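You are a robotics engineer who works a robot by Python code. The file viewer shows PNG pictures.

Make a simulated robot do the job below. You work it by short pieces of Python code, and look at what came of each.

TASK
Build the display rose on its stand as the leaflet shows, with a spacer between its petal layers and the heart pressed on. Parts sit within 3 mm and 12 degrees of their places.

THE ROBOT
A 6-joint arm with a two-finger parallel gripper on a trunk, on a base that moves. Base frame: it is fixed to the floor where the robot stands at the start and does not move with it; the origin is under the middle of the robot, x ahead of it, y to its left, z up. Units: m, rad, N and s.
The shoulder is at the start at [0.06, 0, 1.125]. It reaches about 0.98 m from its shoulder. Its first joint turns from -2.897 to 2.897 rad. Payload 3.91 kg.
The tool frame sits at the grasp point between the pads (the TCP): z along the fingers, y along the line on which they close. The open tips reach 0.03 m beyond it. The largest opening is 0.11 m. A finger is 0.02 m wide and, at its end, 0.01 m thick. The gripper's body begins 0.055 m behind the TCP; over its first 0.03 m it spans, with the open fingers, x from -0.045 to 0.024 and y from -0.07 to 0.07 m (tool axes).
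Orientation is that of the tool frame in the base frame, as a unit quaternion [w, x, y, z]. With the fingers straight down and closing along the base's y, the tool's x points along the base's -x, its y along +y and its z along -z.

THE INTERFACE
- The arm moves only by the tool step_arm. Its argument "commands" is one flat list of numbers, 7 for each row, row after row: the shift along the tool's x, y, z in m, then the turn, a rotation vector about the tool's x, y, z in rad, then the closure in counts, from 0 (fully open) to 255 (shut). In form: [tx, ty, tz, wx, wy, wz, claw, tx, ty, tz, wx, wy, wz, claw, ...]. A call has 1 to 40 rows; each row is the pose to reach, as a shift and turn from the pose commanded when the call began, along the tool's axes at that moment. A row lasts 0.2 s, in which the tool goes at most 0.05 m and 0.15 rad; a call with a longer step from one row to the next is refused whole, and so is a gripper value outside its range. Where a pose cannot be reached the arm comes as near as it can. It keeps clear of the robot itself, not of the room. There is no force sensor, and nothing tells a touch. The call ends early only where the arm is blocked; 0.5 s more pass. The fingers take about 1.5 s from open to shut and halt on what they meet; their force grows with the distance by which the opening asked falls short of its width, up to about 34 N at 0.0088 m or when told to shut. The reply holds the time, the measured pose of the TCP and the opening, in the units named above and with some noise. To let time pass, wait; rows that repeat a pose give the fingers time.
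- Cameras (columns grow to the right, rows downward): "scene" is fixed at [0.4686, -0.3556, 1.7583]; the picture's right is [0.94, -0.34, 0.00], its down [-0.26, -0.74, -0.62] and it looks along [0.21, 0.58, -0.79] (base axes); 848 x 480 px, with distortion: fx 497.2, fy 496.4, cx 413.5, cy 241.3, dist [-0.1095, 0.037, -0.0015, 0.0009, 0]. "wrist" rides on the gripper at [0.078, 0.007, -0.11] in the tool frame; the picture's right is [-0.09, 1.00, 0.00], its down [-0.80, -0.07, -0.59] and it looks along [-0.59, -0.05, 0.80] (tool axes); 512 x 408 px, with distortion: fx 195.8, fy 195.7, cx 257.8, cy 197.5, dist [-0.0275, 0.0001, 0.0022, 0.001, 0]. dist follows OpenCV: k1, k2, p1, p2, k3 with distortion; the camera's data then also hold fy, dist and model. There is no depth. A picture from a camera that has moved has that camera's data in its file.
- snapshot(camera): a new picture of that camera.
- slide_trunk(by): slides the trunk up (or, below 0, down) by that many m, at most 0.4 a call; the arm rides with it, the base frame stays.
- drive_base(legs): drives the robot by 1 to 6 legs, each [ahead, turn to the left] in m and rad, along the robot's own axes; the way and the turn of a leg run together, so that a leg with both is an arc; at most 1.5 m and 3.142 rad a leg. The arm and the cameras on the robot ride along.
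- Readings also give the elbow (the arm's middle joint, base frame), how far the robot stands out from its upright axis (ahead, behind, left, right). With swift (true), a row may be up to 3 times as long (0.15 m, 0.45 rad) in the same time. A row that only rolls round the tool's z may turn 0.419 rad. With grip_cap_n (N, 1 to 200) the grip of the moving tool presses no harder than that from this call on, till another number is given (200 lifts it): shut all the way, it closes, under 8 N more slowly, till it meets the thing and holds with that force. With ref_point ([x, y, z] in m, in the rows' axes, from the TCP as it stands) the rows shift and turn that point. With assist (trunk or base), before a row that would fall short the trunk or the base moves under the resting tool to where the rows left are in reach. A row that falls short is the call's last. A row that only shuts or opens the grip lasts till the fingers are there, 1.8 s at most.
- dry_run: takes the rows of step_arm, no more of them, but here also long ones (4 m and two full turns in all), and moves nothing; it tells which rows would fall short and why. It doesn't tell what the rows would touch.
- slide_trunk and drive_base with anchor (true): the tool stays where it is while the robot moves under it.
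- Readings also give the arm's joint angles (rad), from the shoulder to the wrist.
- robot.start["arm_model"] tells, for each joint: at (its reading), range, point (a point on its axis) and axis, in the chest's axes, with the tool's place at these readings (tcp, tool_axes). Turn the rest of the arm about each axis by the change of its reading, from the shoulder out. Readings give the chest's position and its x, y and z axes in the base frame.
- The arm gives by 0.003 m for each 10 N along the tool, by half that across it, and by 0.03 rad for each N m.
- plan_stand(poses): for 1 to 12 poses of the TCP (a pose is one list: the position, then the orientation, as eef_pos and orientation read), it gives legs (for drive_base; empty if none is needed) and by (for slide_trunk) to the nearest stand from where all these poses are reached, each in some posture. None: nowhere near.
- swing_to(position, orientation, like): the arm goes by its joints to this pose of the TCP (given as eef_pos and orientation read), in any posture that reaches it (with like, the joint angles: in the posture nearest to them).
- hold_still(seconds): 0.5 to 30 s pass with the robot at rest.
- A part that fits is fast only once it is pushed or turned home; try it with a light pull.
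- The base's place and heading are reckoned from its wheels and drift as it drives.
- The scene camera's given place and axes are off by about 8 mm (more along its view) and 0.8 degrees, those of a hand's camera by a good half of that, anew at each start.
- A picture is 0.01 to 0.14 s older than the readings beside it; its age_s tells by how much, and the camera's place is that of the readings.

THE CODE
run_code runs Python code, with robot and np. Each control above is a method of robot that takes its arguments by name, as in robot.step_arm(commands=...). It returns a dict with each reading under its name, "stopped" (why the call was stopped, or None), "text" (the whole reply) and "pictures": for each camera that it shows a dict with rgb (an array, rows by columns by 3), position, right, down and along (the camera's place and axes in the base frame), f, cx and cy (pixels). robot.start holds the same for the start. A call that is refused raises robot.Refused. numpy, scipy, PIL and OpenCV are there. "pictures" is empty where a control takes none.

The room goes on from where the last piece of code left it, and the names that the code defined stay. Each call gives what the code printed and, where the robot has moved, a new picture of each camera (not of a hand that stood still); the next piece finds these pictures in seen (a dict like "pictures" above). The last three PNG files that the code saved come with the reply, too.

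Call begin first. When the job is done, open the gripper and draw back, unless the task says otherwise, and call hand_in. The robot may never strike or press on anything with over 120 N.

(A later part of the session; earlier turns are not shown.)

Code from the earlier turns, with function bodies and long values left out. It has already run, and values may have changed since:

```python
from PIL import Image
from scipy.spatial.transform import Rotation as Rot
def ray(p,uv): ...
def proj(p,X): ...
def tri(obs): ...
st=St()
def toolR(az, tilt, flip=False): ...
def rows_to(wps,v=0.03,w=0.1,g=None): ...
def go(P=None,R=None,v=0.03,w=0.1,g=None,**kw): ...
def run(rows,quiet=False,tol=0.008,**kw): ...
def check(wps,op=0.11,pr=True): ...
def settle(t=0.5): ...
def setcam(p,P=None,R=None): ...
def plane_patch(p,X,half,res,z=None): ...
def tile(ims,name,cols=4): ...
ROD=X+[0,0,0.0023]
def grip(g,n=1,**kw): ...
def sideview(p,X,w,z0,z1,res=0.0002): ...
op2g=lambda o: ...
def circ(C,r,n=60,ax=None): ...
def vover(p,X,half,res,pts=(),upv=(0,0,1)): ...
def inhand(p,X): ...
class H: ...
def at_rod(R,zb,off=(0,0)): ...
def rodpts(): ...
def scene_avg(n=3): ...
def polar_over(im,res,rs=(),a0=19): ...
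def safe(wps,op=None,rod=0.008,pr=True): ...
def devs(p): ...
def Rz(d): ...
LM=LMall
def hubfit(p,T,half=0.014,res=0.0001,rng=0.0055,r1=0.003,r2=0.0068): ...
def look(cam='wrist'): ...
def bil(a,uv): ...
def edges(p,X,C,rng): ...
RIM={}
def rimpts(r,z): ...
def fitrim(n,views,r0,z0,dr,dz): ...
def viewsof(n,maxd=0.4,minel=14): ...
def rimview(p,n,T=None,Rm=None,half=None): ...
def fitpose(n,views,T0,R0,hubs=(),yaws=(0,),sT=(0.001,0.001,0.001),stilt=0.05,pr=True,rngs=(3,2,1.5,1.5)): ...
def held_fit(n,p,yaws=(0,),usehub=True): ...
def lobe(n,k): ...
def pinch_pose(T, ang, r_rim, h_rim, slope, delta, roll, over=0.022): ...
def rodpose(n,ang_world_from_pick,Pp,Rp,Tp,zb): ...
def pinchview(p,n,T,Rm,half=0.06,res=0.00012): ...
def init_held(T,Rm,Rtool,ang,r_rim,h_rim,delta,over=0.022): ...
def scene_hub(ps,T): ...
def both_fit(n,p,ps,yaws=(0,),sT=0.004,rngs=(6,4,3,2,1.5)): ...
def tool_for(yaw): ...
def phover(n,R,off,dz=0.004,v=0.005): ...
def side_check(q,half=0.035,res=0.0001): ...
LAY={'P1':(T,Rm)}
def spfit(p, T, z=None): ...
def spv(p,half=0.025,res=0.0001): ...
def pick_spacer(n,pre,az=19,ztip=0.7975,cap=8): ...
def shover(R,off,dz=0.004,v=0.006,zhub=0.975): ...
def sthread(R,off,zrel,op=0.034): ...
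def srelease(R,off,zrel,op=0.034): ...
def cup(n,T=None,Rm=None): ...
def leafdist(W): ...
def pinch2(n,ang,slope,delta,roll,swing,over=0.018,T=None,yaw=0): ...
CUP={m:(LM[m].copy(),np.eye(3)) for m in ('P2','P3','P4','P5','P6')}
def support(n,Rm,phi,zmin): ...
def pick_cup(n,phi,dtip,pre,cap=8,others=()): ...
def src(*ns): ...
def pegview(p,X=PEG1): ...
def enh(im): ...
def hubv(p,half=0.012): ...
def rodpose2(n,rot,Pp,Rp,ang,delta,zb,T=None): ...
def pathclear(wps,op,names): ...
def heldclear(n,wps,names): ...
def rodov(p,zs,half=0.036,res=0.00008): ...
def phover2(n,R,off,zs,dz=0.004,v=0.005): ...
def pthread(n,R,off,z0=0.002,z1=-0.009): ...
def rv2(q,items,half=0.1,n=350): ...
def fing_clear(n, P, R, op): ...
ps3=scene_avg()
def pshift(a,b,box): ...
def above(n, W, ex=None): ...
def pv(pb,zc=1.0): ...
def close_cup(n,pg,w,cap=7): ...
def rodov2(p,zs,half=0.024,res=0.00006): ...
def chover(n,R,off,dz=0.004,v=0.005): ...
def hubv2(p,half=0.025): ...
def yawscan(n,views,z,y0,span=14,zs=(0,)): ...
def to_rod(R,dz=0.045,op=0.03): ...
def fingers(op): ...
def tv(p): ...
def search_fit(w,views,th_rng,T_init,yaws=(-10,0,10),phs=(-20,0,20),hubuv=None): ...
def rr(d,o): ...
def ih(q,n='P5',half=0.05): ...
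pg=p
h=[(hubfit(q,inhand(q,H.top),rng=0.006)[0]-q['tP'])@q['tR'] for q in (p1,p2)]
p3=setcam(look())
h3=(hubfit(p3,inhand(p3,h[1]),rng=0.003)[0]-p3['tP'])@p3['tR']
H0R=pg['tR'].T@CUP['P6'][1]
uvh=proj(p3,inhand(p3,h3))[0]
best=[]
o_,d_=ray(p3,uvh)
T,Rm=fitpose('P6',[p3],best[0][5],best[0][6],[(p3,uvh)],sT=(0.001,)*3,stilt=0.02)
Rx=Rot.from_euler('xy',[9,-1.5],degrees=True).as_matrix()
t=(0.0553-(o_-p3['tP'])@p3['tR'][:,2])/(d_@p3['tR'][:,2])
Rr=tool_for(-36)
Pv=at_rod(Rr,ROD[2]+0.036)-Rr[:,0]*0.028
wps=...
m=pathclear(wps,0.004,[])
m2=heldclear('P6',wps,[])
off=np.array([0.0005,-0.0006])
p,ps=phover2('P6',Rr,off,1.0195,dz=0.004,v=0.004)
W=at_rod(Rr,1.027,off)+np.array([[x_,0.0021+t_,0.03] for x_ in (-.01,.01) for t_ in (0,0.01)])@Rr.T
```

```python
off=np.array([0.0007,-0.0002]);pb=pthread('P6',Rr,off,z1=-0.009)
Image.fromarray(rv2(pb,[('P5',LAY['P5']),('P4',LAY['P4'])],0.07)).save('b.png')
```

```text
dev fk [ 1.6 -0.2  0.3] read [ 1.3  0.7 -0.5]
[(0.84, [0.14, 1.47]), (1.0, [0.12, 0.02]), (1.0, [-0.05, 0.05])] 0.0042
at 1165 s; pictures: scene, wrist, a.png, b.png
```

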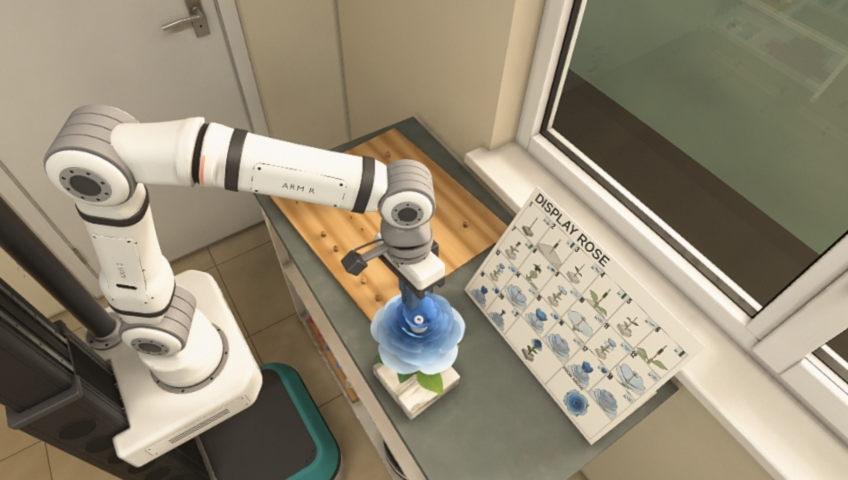

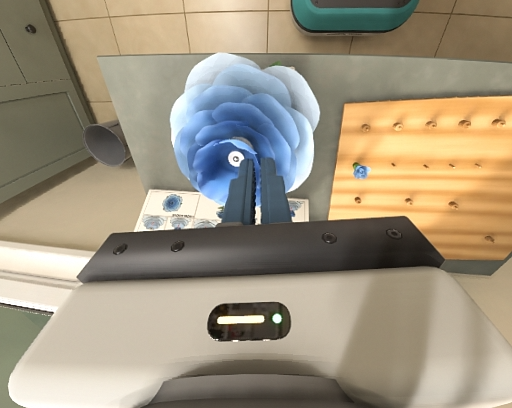

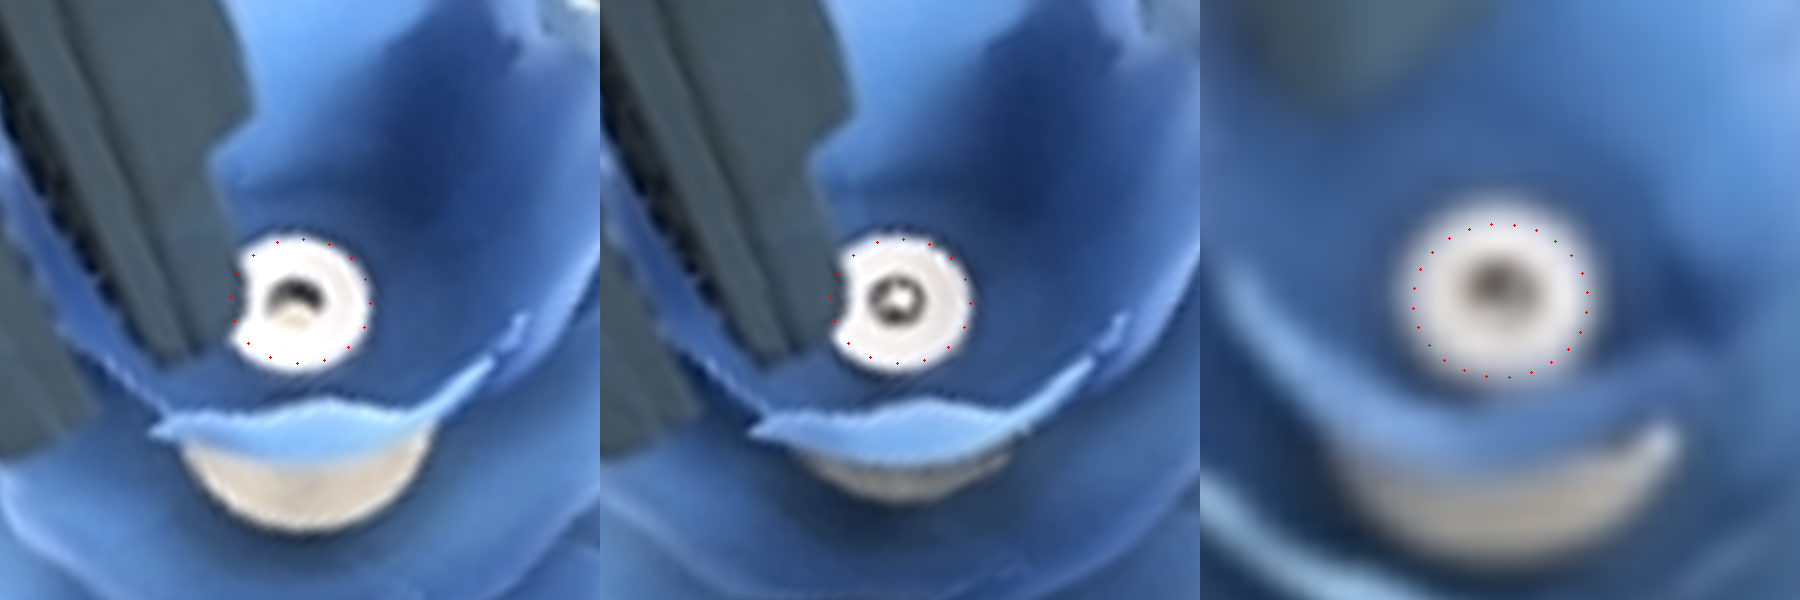

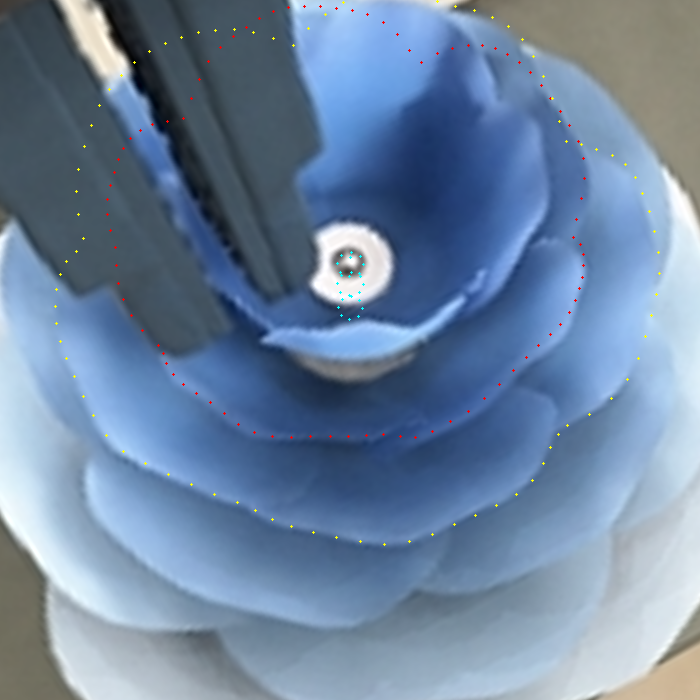

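```python
off=np.array([0.0005,-0.0004])
go(at_rod(Rr,1.0253,off),v=0.001,quiet=True);settle();pb=setcam(look());devs(pb)
grip(op2g(0.0088));settle(0.8);pc=setcam(look());print(st.last['opening'])
go(st.P-Rr[:,2]*0.016,v=0.002,quiet=True);go(st.P+[0,0,0.02],v=0.005,quiet=True);settle();pd=setcam(look());ps=scene_avg()
LAY['P6']=(np.r_[ROD[:2],1.025],Rz(-36))
tile([vover(q,np.r_[ROD[:2],1.04],0.05,0.0002,[rodpts()])[:500,:500] for q in (pb,pc,pd)],'a.png',3)
for n,y0 in (('P5',-72),('P6',-36)): print(n,[yawscan(n,[q],LAY[n][0][2],y0,zs=np.arange(-0.003,0.0031,0.001)) for q in (pd,ps)])
tile([rv2(q,[('P6',LAY['P6']),('P5',LAY['P5'])],0.085) for q in (pd,ps)],'b.png',2)
```

```text
dev fk [ 2.1 -0.1 -0.6] read [ 0.8  0.3 -0.7]
0.0088
P5 [(np.float64(785.4734), np.float64(-70.5), np.float64(1.015)), (np.float64(787.2981), np.float64(-70.5), np.float64(1.013))]
P6 [(np.float64(861.9278), np.float64(-35.5), np.float64(1.025)), (np.float64(925.9364), np.float64(-37.0), np.float64(1.023))]
at 1171 s; pictures: scene, wrist, a.png, b.png
```

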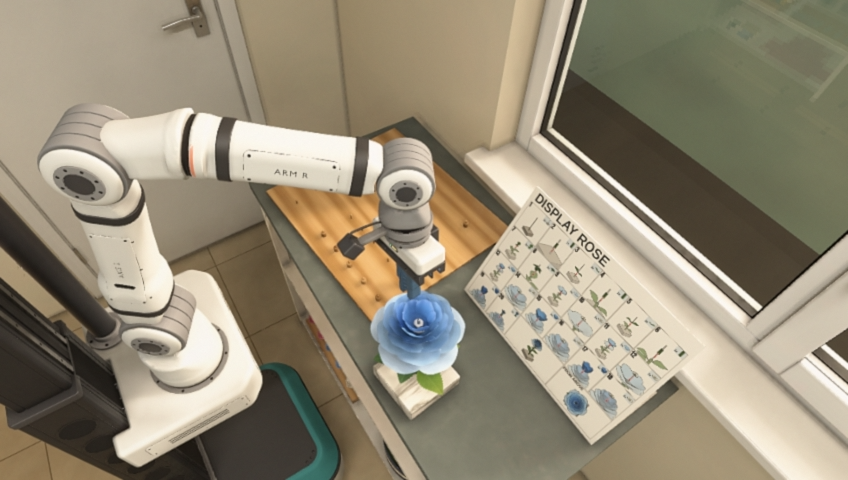

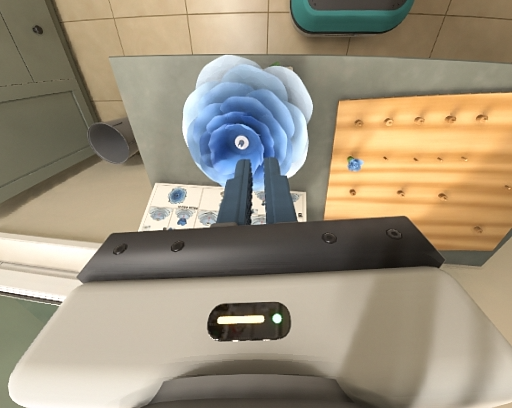

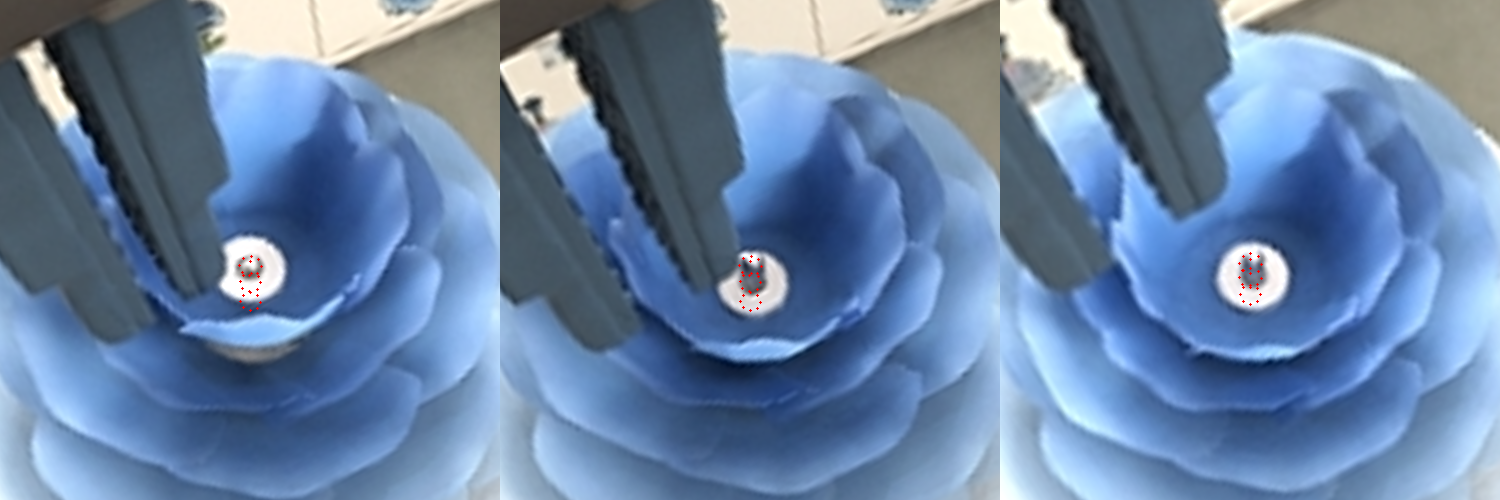

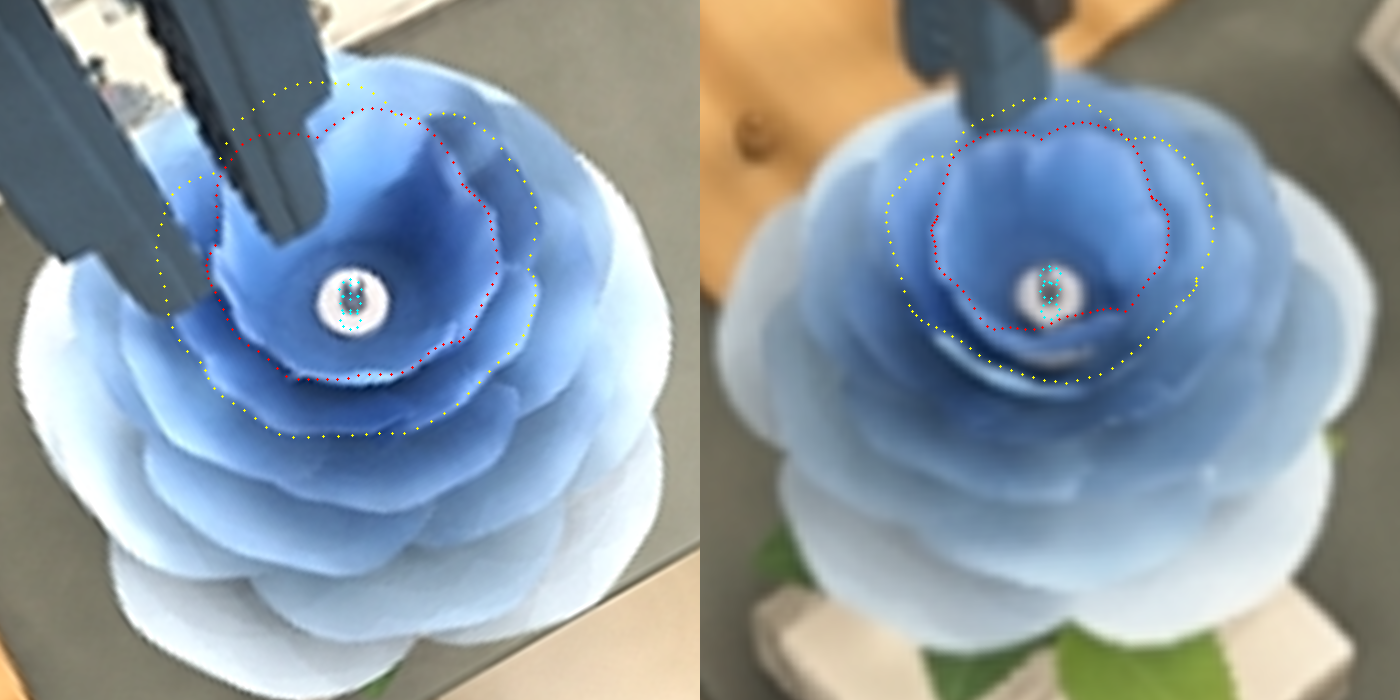

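```python
LAY['P6']=(np.r_[ROD[:2],1.025],Rz(-36))
hv=[];Hc=np.array([0.6795,0.244,0.81])
def heart_pose(az,tilt,dist,z): 
    return np.r_[Hc[:2]-dist*np.array([np.cos(np.radians(az)),np.sin(np.radians(az))]),z],toolR(az,tilt)
A=heart_pose(19,0,0.0,0.90);B=heart_pose(-60,0,0.0,0.90);C=heart_pose(-65,58,0.025,0.866)
wps=[(np.r_[st.P[:2]+[0,0.03],1.13],st.R),([0.66,0.2,1.12],toolR(19,0)),A]
safe(wps,0.1);m=pathclear(wps,0.1,[]);assert m['rose']>0.015
run(rows_to(wps[:1],0.02),quiet=True);run(rows_to(wps[1:],0.025,0.07,g=op2g(0.1)),quiet=True);settle(0.8);p=look();d=devs(p);setcam(p,p['cP']+d,p['cR']);hv.append(p)
for wps in ([B],[(B[0]+[-0.01,0.03,0.02],toolR(-65,35)),C]):
    safe(wps,0.1);m=pathclear(wps,0.1,[]);assert m['rose']>0.015 and m['heart']>0.008 and m['leaf']>0.03
    run(rows_to(wps,0.015,0.07),quiet=True);settle(0.8);p=look();d=devs(p);setcam(p,p['cP']+d,p['cR']);hv.append(p)
tile([vover(q,Hc,0.035,0.00012)[:580,:580] for q in hv],'a.png',3)
```

```text
{'body_rod': 0.149, 'body_z': 0.955, 'fing_rod': 0.066, 'fing_z': 0.87, 'arm_rod': 0.184, 'dq': np.float64(0.07), 'err': np.float64(0.0), 'j6': np.float64(0.84)} [ 0.15  0.41  0.    1.89 -0.    0.84 -0.24]
{'heart': 0.041, 'rose': 0.039, 'leaf': 0.105}
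dev fk [ 0.8 -0.8 -0.3] read [ 0.5 -0.7 -1. ]
{'body_rod': 0.161, 'body_z': 0.955, 'fing_rod': 0.169, 'fing_z': 0.87, 'arm_rod': 0.184, 'dq': np.float64(0.11), 'err': np.float64(0.0), 'j6': np.float64(0.84)} [ 0.15  0.41  0.    1.89 -0.    0.84  1.14]
{'heart': 0.041, 'rose': 0.089, 'leaf': 0.109}
dev fk [ 0.   0.3 -0.9] read [-0.7 -0.4 -1.8]
{'body_rod': 0.171, 'body_z': 0.827, 'fing_rod': 0.189, 'fing_z': 0.842, 'arm_rod': 0.202, 'dq': np.float64(0.15), 'err': np.float64(0.0), 'j6': np.float64(0.79)} [-0.26  0.6   0.    2.05 -1.23  1.12  2.58]
{'heart': 0.031, 'rose': 0.103, 'leaf': 0.108}
dev fk [0.1 1.4 0.1] read [-1.   0.7 -0.2]
at 1186 s; pictures: scene, wrist, a.png
```

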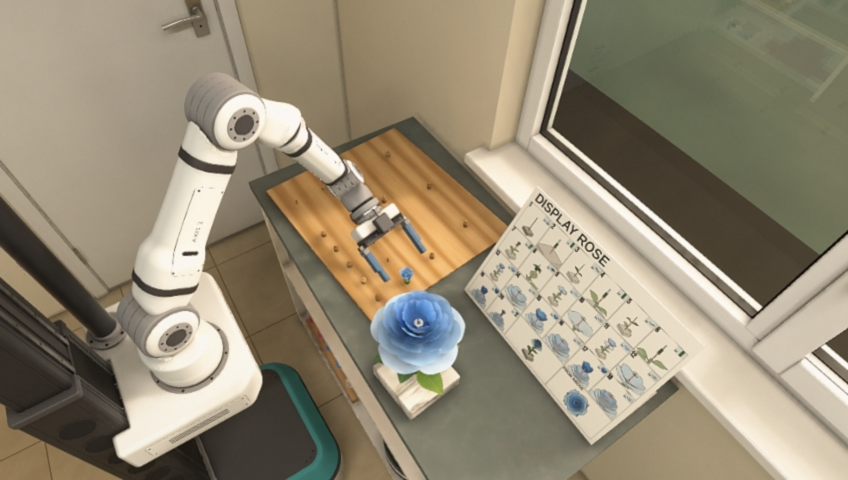

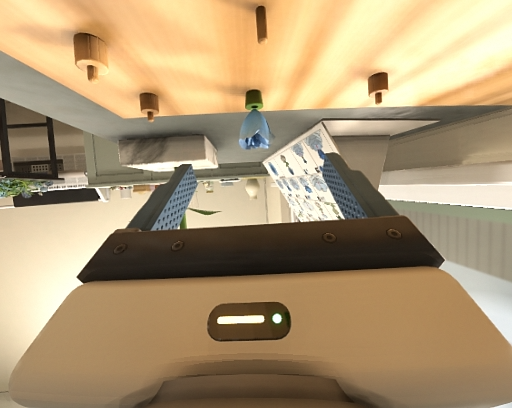

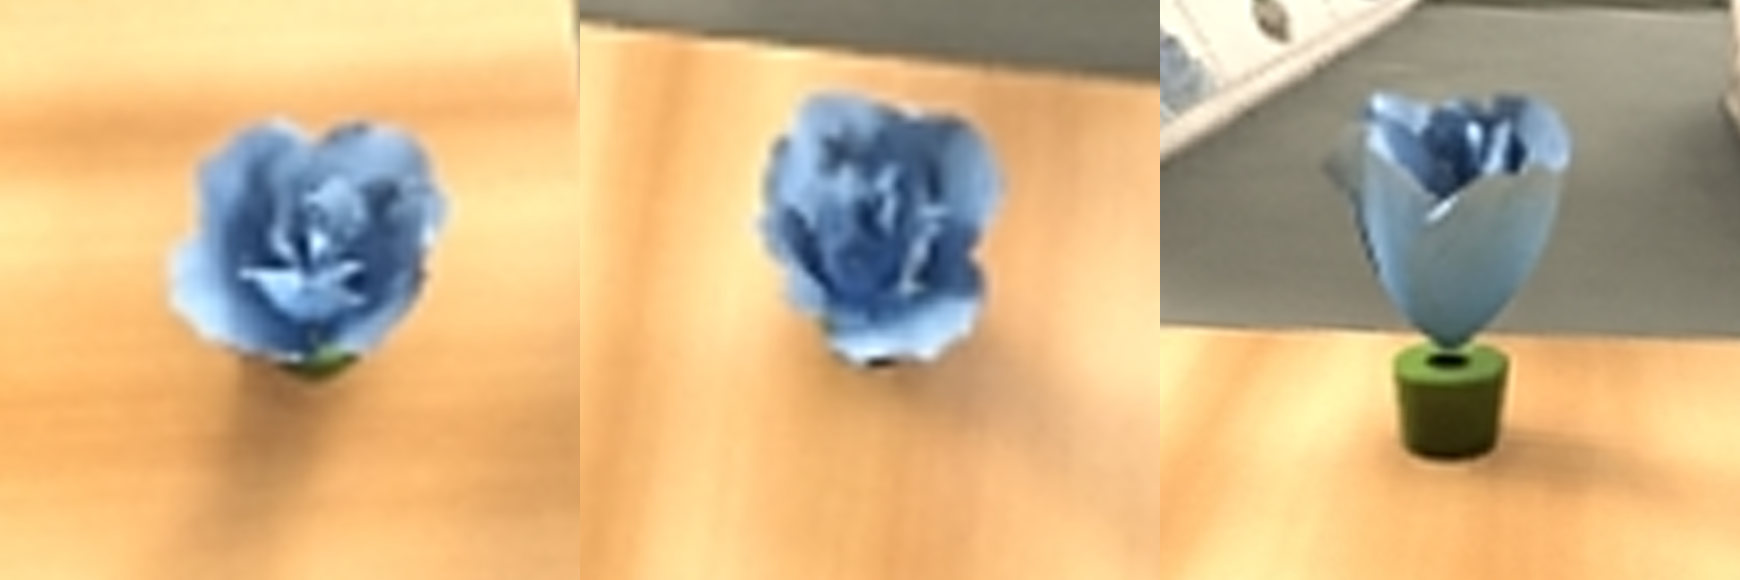

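```python
D=heart_pose(-10,58,0.03,0.866)
wps=[(C[0]+[0,0,0.02],C[1]),(heart_pose(-38,58,0.03,0.886)),(D[0]+[0,0,0.02],D[1]),D]
safe(wps,0.1);m=pathclear(wps,0.1,[]);assert m['rose']>0.03 and m['heart']>0.008 and m['leaf']>0.03
run(rows_to(wps,0.015,0.06),quiet=True);settle(0.8);p=look();d=devs(p);setcam(p,p['cP']+d,p['cR']);hv.append(p)
def sv(q,X,w=0.025,z0=0.78,z1=0.84,res=0.00008,zref=0.7875):
    im=sideview(q,X,w,z0,z1,res).copy()
    for z in np.arange(zref,z1,0.01):
        if z>z0: im[int((z1-z)/res),::6]=(255,0,0)
    for x_ in np.arange(-0.02,0.021,0.01): im[::6,int(round((w+x_)/res))]=(255,0,0)
    return im
tile([sv(q,Hc) for q in hv[2:]],'a.png',2)
```

```text
{'body_rod': 0.18, 'body_z': 0.827, 'fing_rod': 0.169, 'fing_z': 0.842, 'arm_rod': 0.239, 'dq': np.float64(0.19), 'err': np.float64(0.0022), 'j6': np.float64(0.76)} [-0.03  0.38  0.    2.53 -2.61  0.81  3.  ]
Traceback (most recent call last):
  File "code187", line 3, in <module>
    safe(wps,0.1);m=pathclear(wps,0.1,[]);assert m['rose']>0.03 and m['heart']>0.008 and m['leaf']>0.03
    ~~~~^^^^^^^^^
  File "code37", line 4, in safe
    assert m['err']<0.0005 and m['dq']<0.5 and m['body_rod']>rod and m['arm_rod']>0.02,m
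           ^^^^^^^^^^^^^^^^^^^^^^^^^^^^^^^^^^^^^^^^^^^^^^^^^^^^^^^^^^^^^^^^^^^^^^^^^^^
AssertionError: {'body_rod': 0.18, 'body_z': 0.827, 'fing_rod': 0.169, 'fing_z': 0.842, 'arm_rod': 0.239, 'dq': np.float64(0.19), 'err': np.float64(0.0022), 'j6': np.float64(0.76)}
at 1186 s; pictures: none, as the robot has not moved
```

```python
D=heart_pose(-125,56,0.03,0.866)
wps=[(C[0]+[0,0,0.02],C[1]),(heart_pose(-95,57,0.03,0.886)),(D[0]+[0,0,0.02],D[1]),D]
safe(wps,0.1);m=pathclear(wps,0.1,[]);assert m['rose']>0.03 and m['heart']>0.008 and m['leaf']>0.03
run(rows_to(wps,0.015,0.06),quiet=True);settle(0.8);p=look();d=devs(p);setcam(p,p['cP']+d,p['cR']);hv.append(p)
def sv(q,X,w=0.025,z0=0.78,z1=0.84,res=0.00008,zref=0.7875):
    im=sideview(q,X,w,z0,z1,res).copy()
    for z in np.arange(zref,z1,0.01):
        if z>z0: im[int((z1-z)/res),::6]=(255,0,0)
    for x_ in np.arange(-0.02,0.021,0.01): im[::6,int(round((w+x_)/res))]=(255,0,0)
    return im
tile([sv(q,Hc) for q in hv[2:]],'a.png',2)
```

```text
{'body_rod': 0.247, 'body_z': 0.832, 'fing_rod': 0.195, 'fing_z': 0.841, 'arm_rod': 0.277, 'dq': np.float64(0.08), 'err': np.float64(0.0), 'j6': np.float64(1.13)} [-0.09  0.9   0.    1.38 -0.52  1.72  2.67]
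{'heart': 0.031, 'rose': 0.163, 'leaf': 0.075}
dev fk [ 0.6  0.1 -1.1] read [ 0.3  0.9 -1.8]
at 1192 s; pictures: scene, wrist, a.png
```

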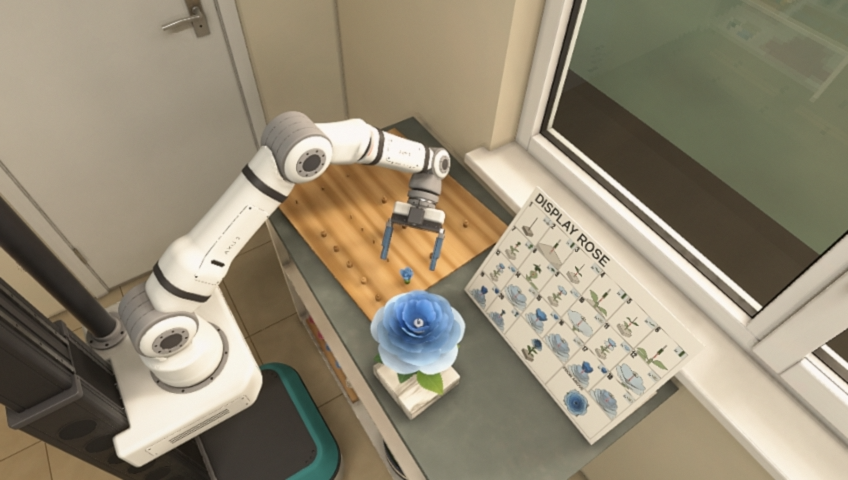

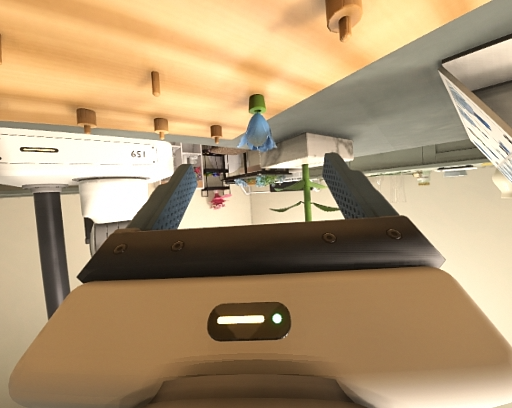

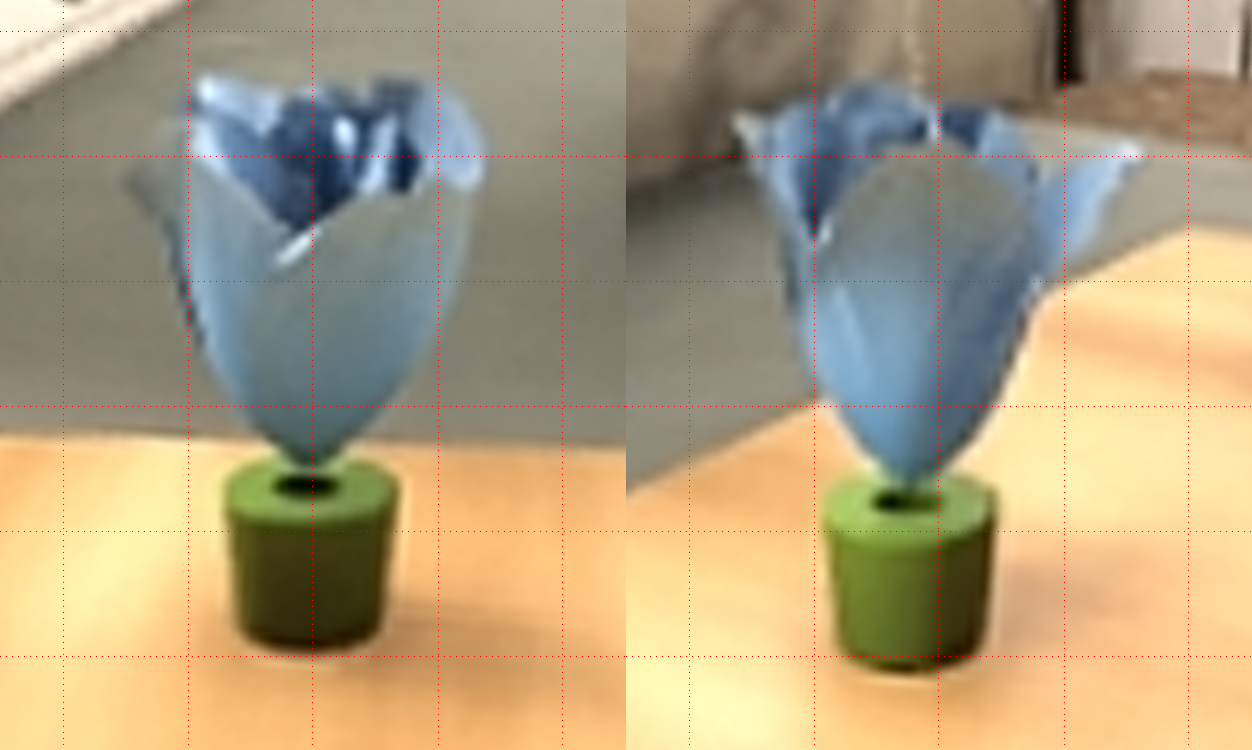

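```python
def svpix(q,X,px,py,w=0.025,z1=0.84,res=0.00008):
    d=X-q['position'];d[2]=0;d/=np.linalg.norm(d);r=np.cross(d,[0,0,1.]);return proj(q,np.r_[X[:2],0]+(px*res-w)*r+[0,0,z1-py*res])[0]
St,e=tri([(hv[2],svpix(hv[2],Hc,311,490)),(hv[3],svpix(hv[3],Hc,285,504))]);print(St,e)
HS=St.copy()
ims=[]
for q in hv[2:]:
    ims.append(vover(q,HS+[0,0,0.01],0.028,0.00008,[np.vstack([circ(HS,0.007,24),circ(HS-[0,0,0.012],0.006,24)]),np.vstack([circ(HS+[0,0,0.03],0.013,24),circ(HS+[0,0,0.02],0.0115,24)])])[:700,:700])
tile(ims,'a.png',2)
tile([polar_over(plane_patch(q,HS,0.025,0.00008,HS[2]+0.028)[0],0.00008) for q in hv[:2]],'b.png',2)
```

```text
[0.6806 0.2418 0.7995] [0.0003, 0.0003]
at 1192 s; pictures: a.png, b.png
```

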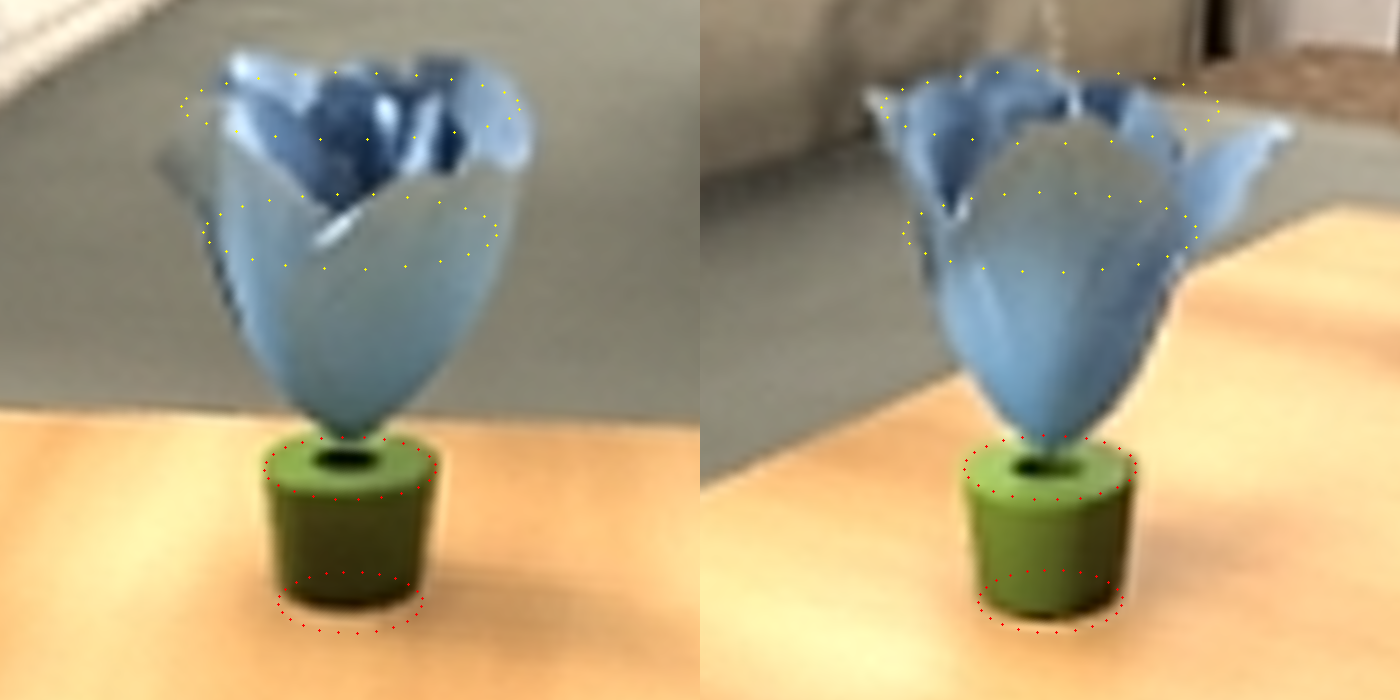

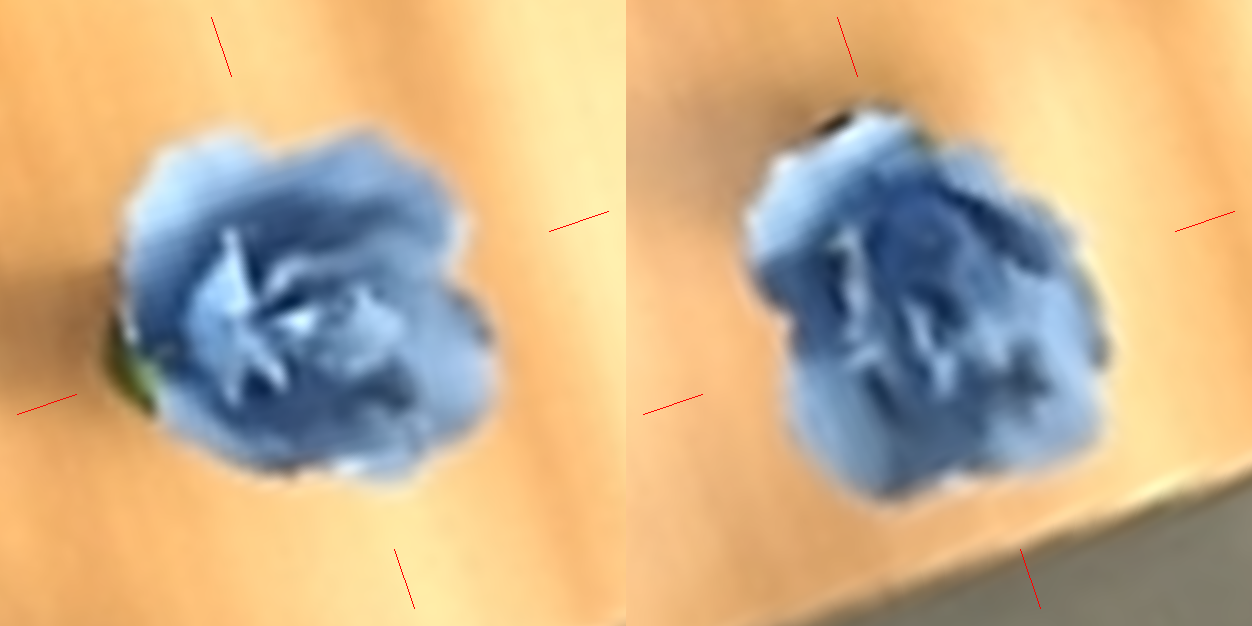

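```python
Rh=toolR(109,0);Ph=np.r_[HS[:2],0.8183+0.03]+Rh[:,1]*-0.0003
hp=np.vstack([circ(HS+[0,0,z],r,20) for z,r in ((0.0,0.007),(0.015,0.011),(0.03,0.016),(0.03,0.006))])
wps=[(st.P+[0.005,0.01,0.05],toolR(-120,40)),([0.68,0.27,0.94],toolR(-70,5)),([0.68,0.27,0.94],toolR(20,0)),([0.68,0.26,0.93],Rh),(Ph+[0,0,0.022],Rh)]
safe(wps+[(Ph,Rh)],0.1);m=pathclear(wps,0.1,[]);assert m['rose']>0.025 and m['heart']>0.008 and m['leaf']>0.03
run(rows_to(wps[:3],0.02,0.09),quiet=True);run(rows_to(wps[3:],0.01,0.09,g=op2g(0.044)),quiet=True);settle(0.8);p=look();d=devs(p);setcam(p,p['cP']+d,p['cR'])
def hov(q,S=None,ax=np.array([0,0,1.]),half=0.028,upv=None):
    S=HS if S is None else S
    return vover(q,S+ax*0.012,half,half/300,[np.vstack([circ(S,0.007,24,ax),circ(S-ax*0.0108,0.006,24,ax)]),np.vstack([circ(S+ax*0.03,0.013,24,ax),(S+ax*0.03)[None]])],(-q['tR'][:,0] if q.get('cam')=='wrist' else (0,0,1)) if upv is None else upv)[:600,:600]
ps=scene_avg();tile([hov(p),hov(ps)],'a.png',2)
```

```text
{'body_rod': 0.132, 'body_z': 0.862, 'fing_rod': 0.194, 'fing_z': 0.818, 'arm_rod': 0.17, 'dq': np.float64(0.14), 'err': np.float64(0.0), 'j6': np.float64(0.72)} [ 0.16  0.49  0.    1.93  0.    0.72 -1.82]
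{'heart': 0.035, 'rose': 0.05, 'leaf': 0.08}
dev fk [-0.5 -0.1  0.4] read [-1.2  1.2 -0.2]
at 1205 s; pictures: scene, wrist, a.png
```

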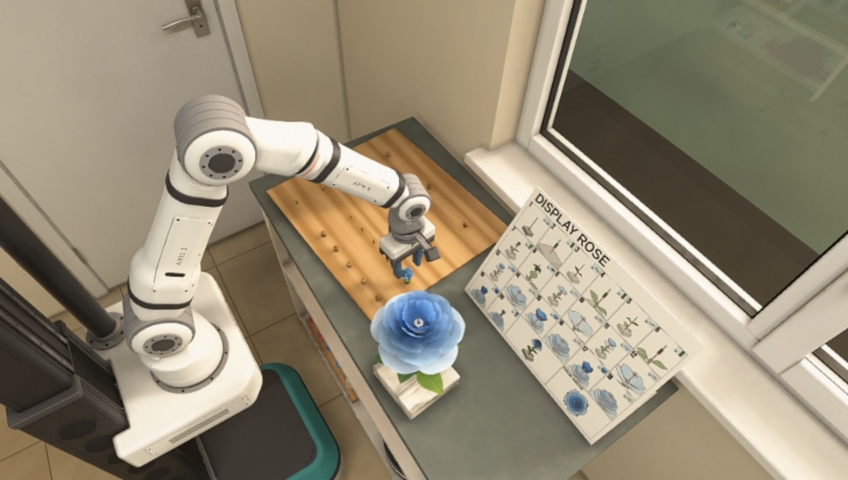

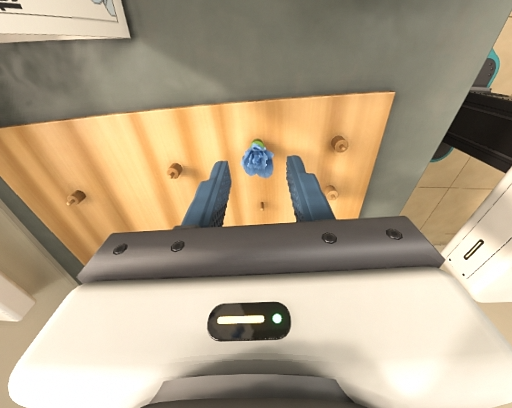

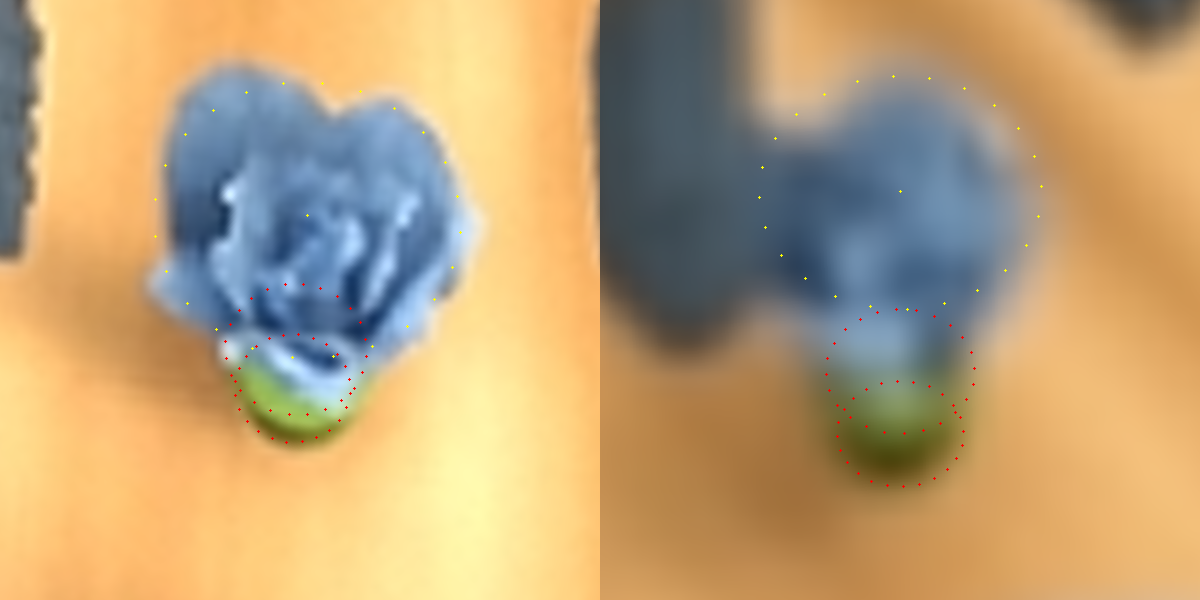

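```python
Ph2=Ph-d+Rh[:,1]*-0.0004+Rh[:,0]*0.0005
go(Ph2,Rh,v=0.004,quiet=True);settle(0.8);p=look();d=devs(p);setcam(p,p['cP']+d,p['cR']);pg=p;ims=[hov(p)]
for op in (0.034,0.030,0.026,0.022):
    run([(st.P,st.R,op2g(op))],quiet=True,grip_cap_n=7);settle(1.0);p=look();setcam(p,pg['tP'],pg['tR']);print(op,st.last['opening']);ims.append(hov(p))
    if st.last['opening']>op+0.003: break
tile(ims,'a.png',3)
```

```text
dev fk [ 0.9  0.5 -0.2] read [ 0.3  0.8 -0.3]
0.034 0.0337
0.03 0.03
0.026 0.028
0.022 0.028
at 1215 s; pictures: scene, wrist, a.png
```

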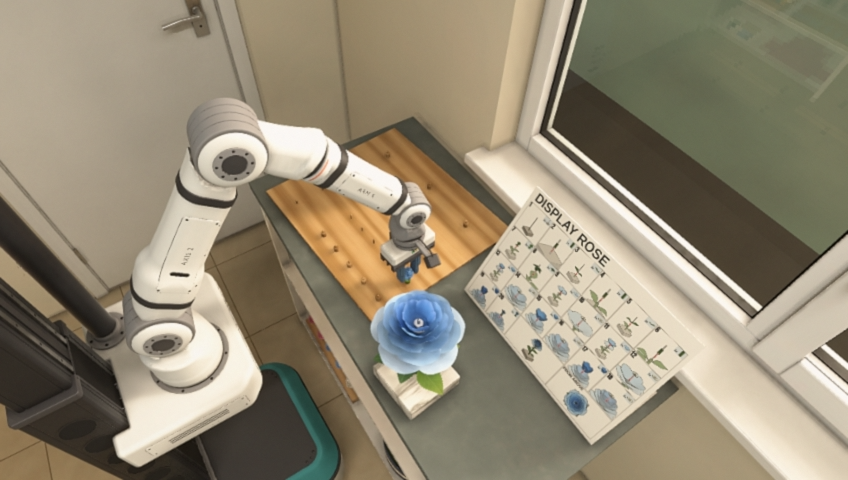

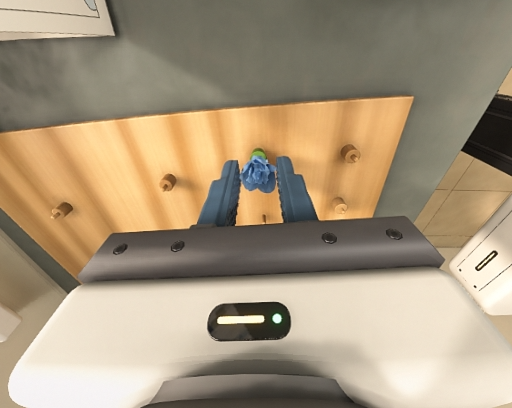

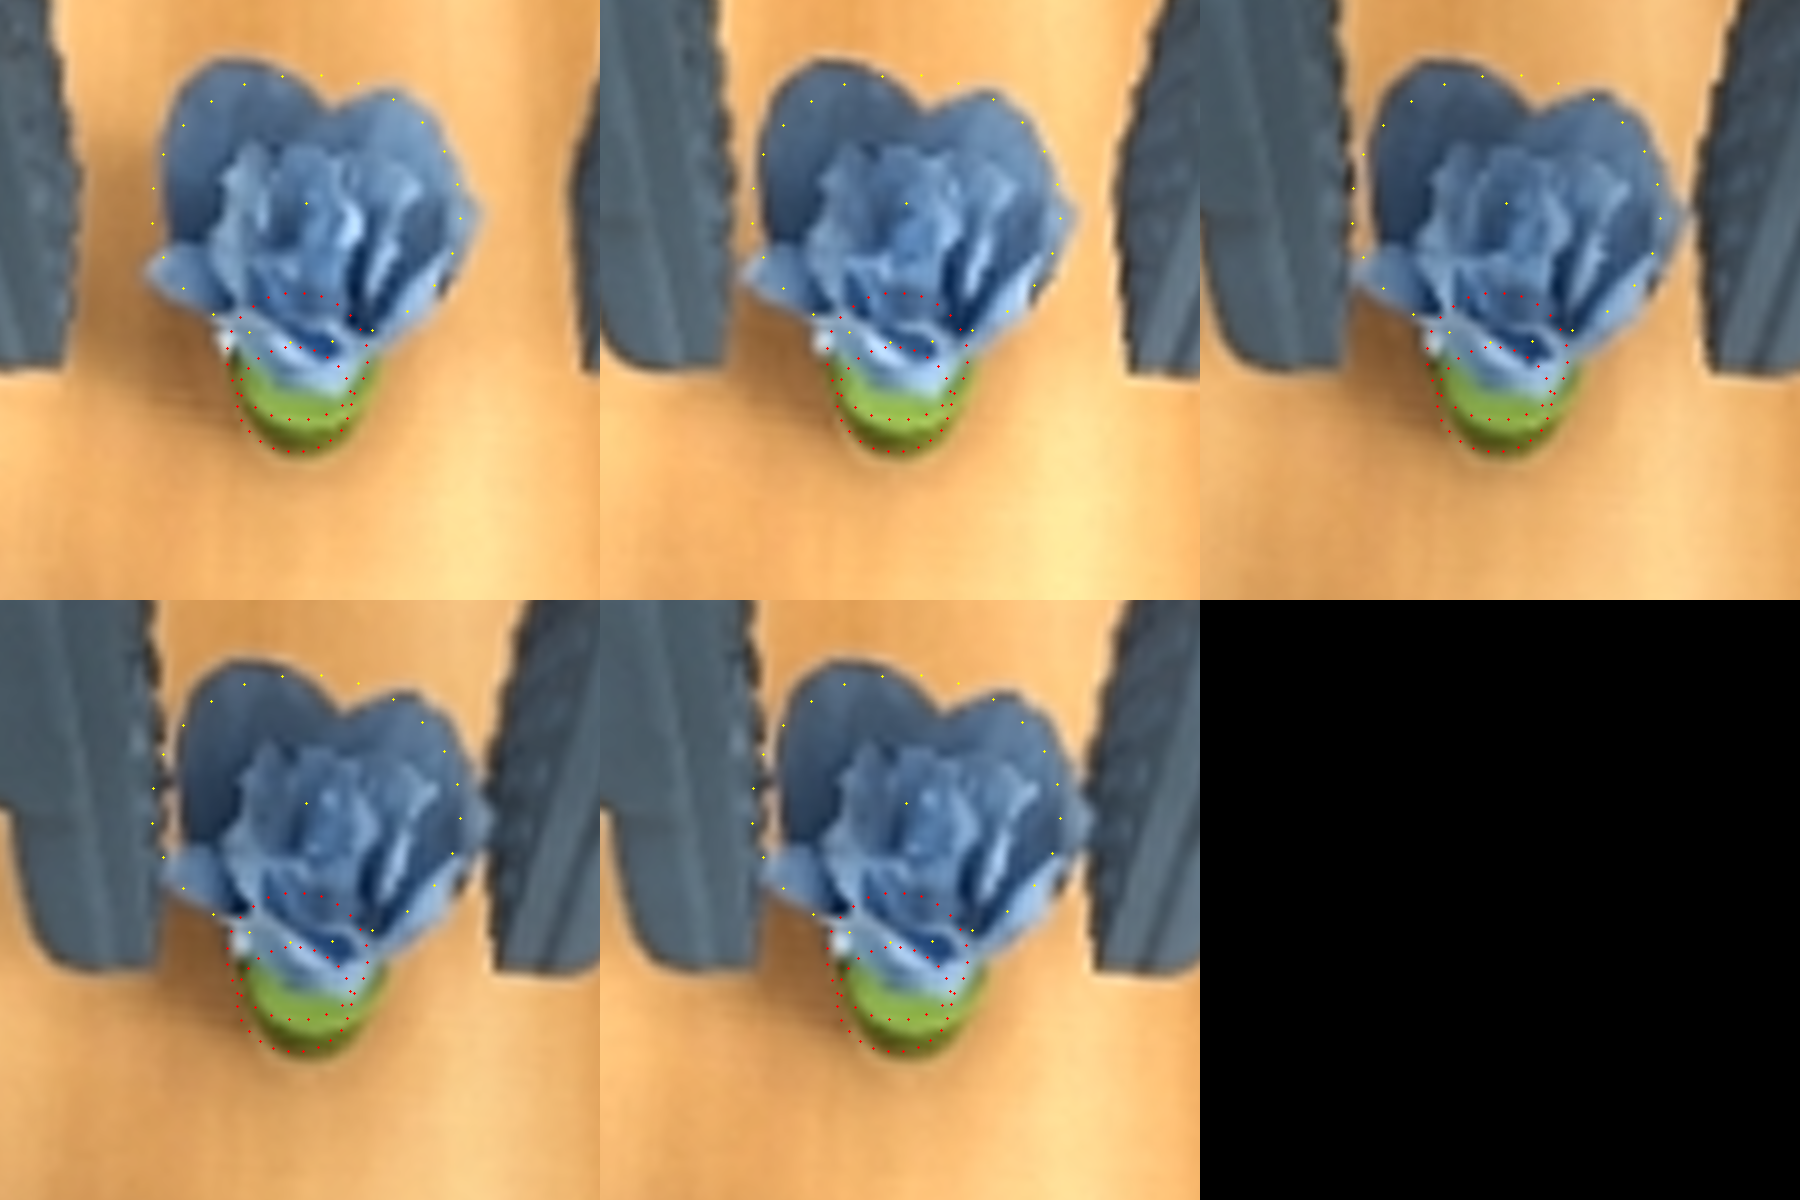

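```python
run([(st.P,st.R,op2g(0.018))],quiet=True,grip_cap_n=12);settle(1.0);p1=look();setcam(p1,pg['tP'],pg['tR']);print(st.last['opening'])
go(st.P+[0,0,0.004],v=0.001,quiet=True);settle(3.0);p2=look();setcam(p2,pg['tP'],pg['tR']);print(st.last['opening'])
tile([hov(p1),hov(p2)],'a.png',2)
print(pshift(p1['rgb'],p2['rgb'],(246,158,272,188)))
```

```text
0.028
0.028
(0.987, array([ 0.01, -0.06], dtype=float32))
at 1220 s; pictures: scene, wrist, a.png
```

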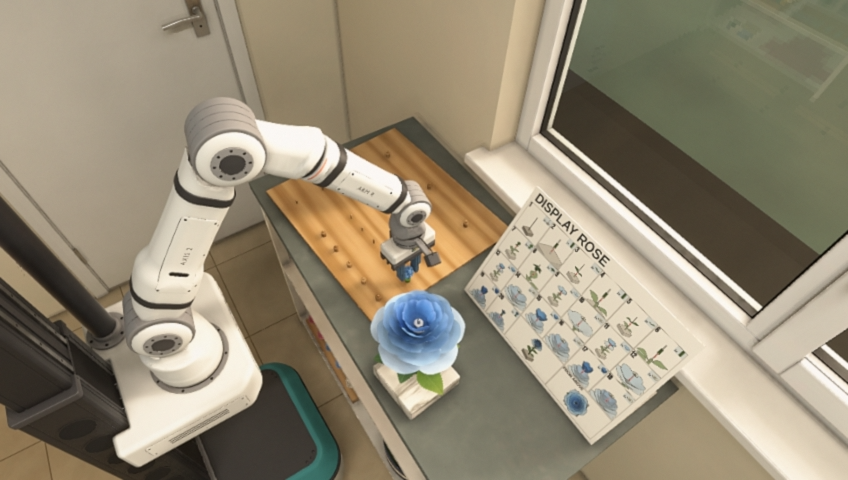

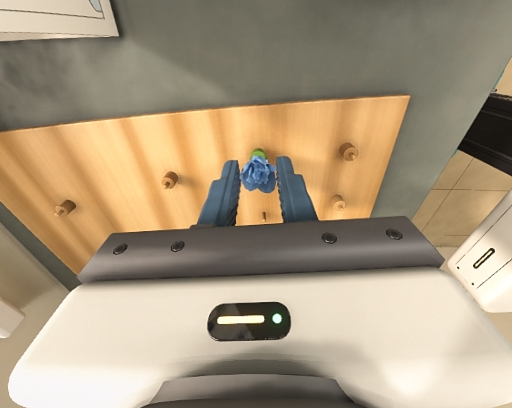

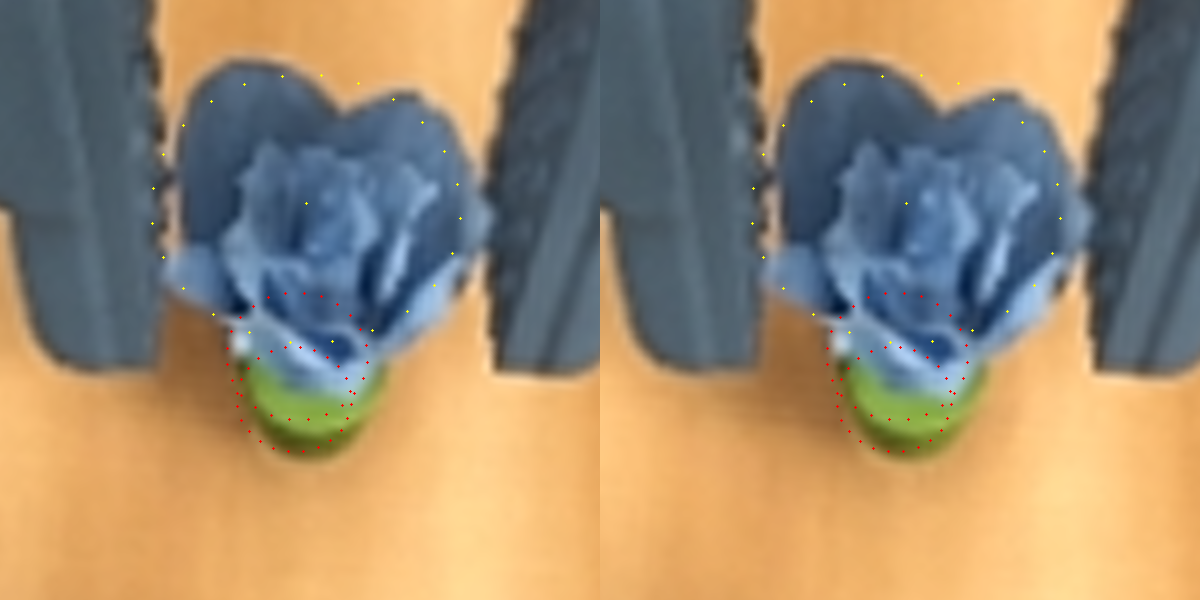

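```python
go(st.P+[0,0,0.012],v=0.0015,quiet=True);settle(2.0);p3=setcam(look());print(st.last['opening'],pshift(p1['rgb'],p3['rgb'],(246,158,272,188)))
H.top=(HS-pg['tP'])@pg['tR']+np.array([0.0011,-0.0014,0]);H.ax=np.array([0,-0.02,-1.0]);H.ax/=np.linalg.norm(H.ax);H.h=0.0108;H.R=pg['tR'].T;print(H.top*1000)
def hh(q,half=0.02,ref=None):
    r=ref or q;S=inhand(r,H.top);ax=r['tR']@H.ax
    return vover(q,S+ax*0.002,half,half/300,[circ(S,0.007,24,ax),circ(S-ax*H.h,0.006,24,ax)],(-q['tR'][:,0] if q.get('cam')=='wrist' else (0,0,1)))[:600,:600]
ps=scene_avg();tile([hh(p3),hh(ps,ref=p3)],'a.png',2)
```

```text
0.028 (0.928, array([-0.05, -0.02], dtype=float32))
[ 0.5329  0.3194 48.4592]
at 1225 s; pictures: scene, wrist, a.png
```

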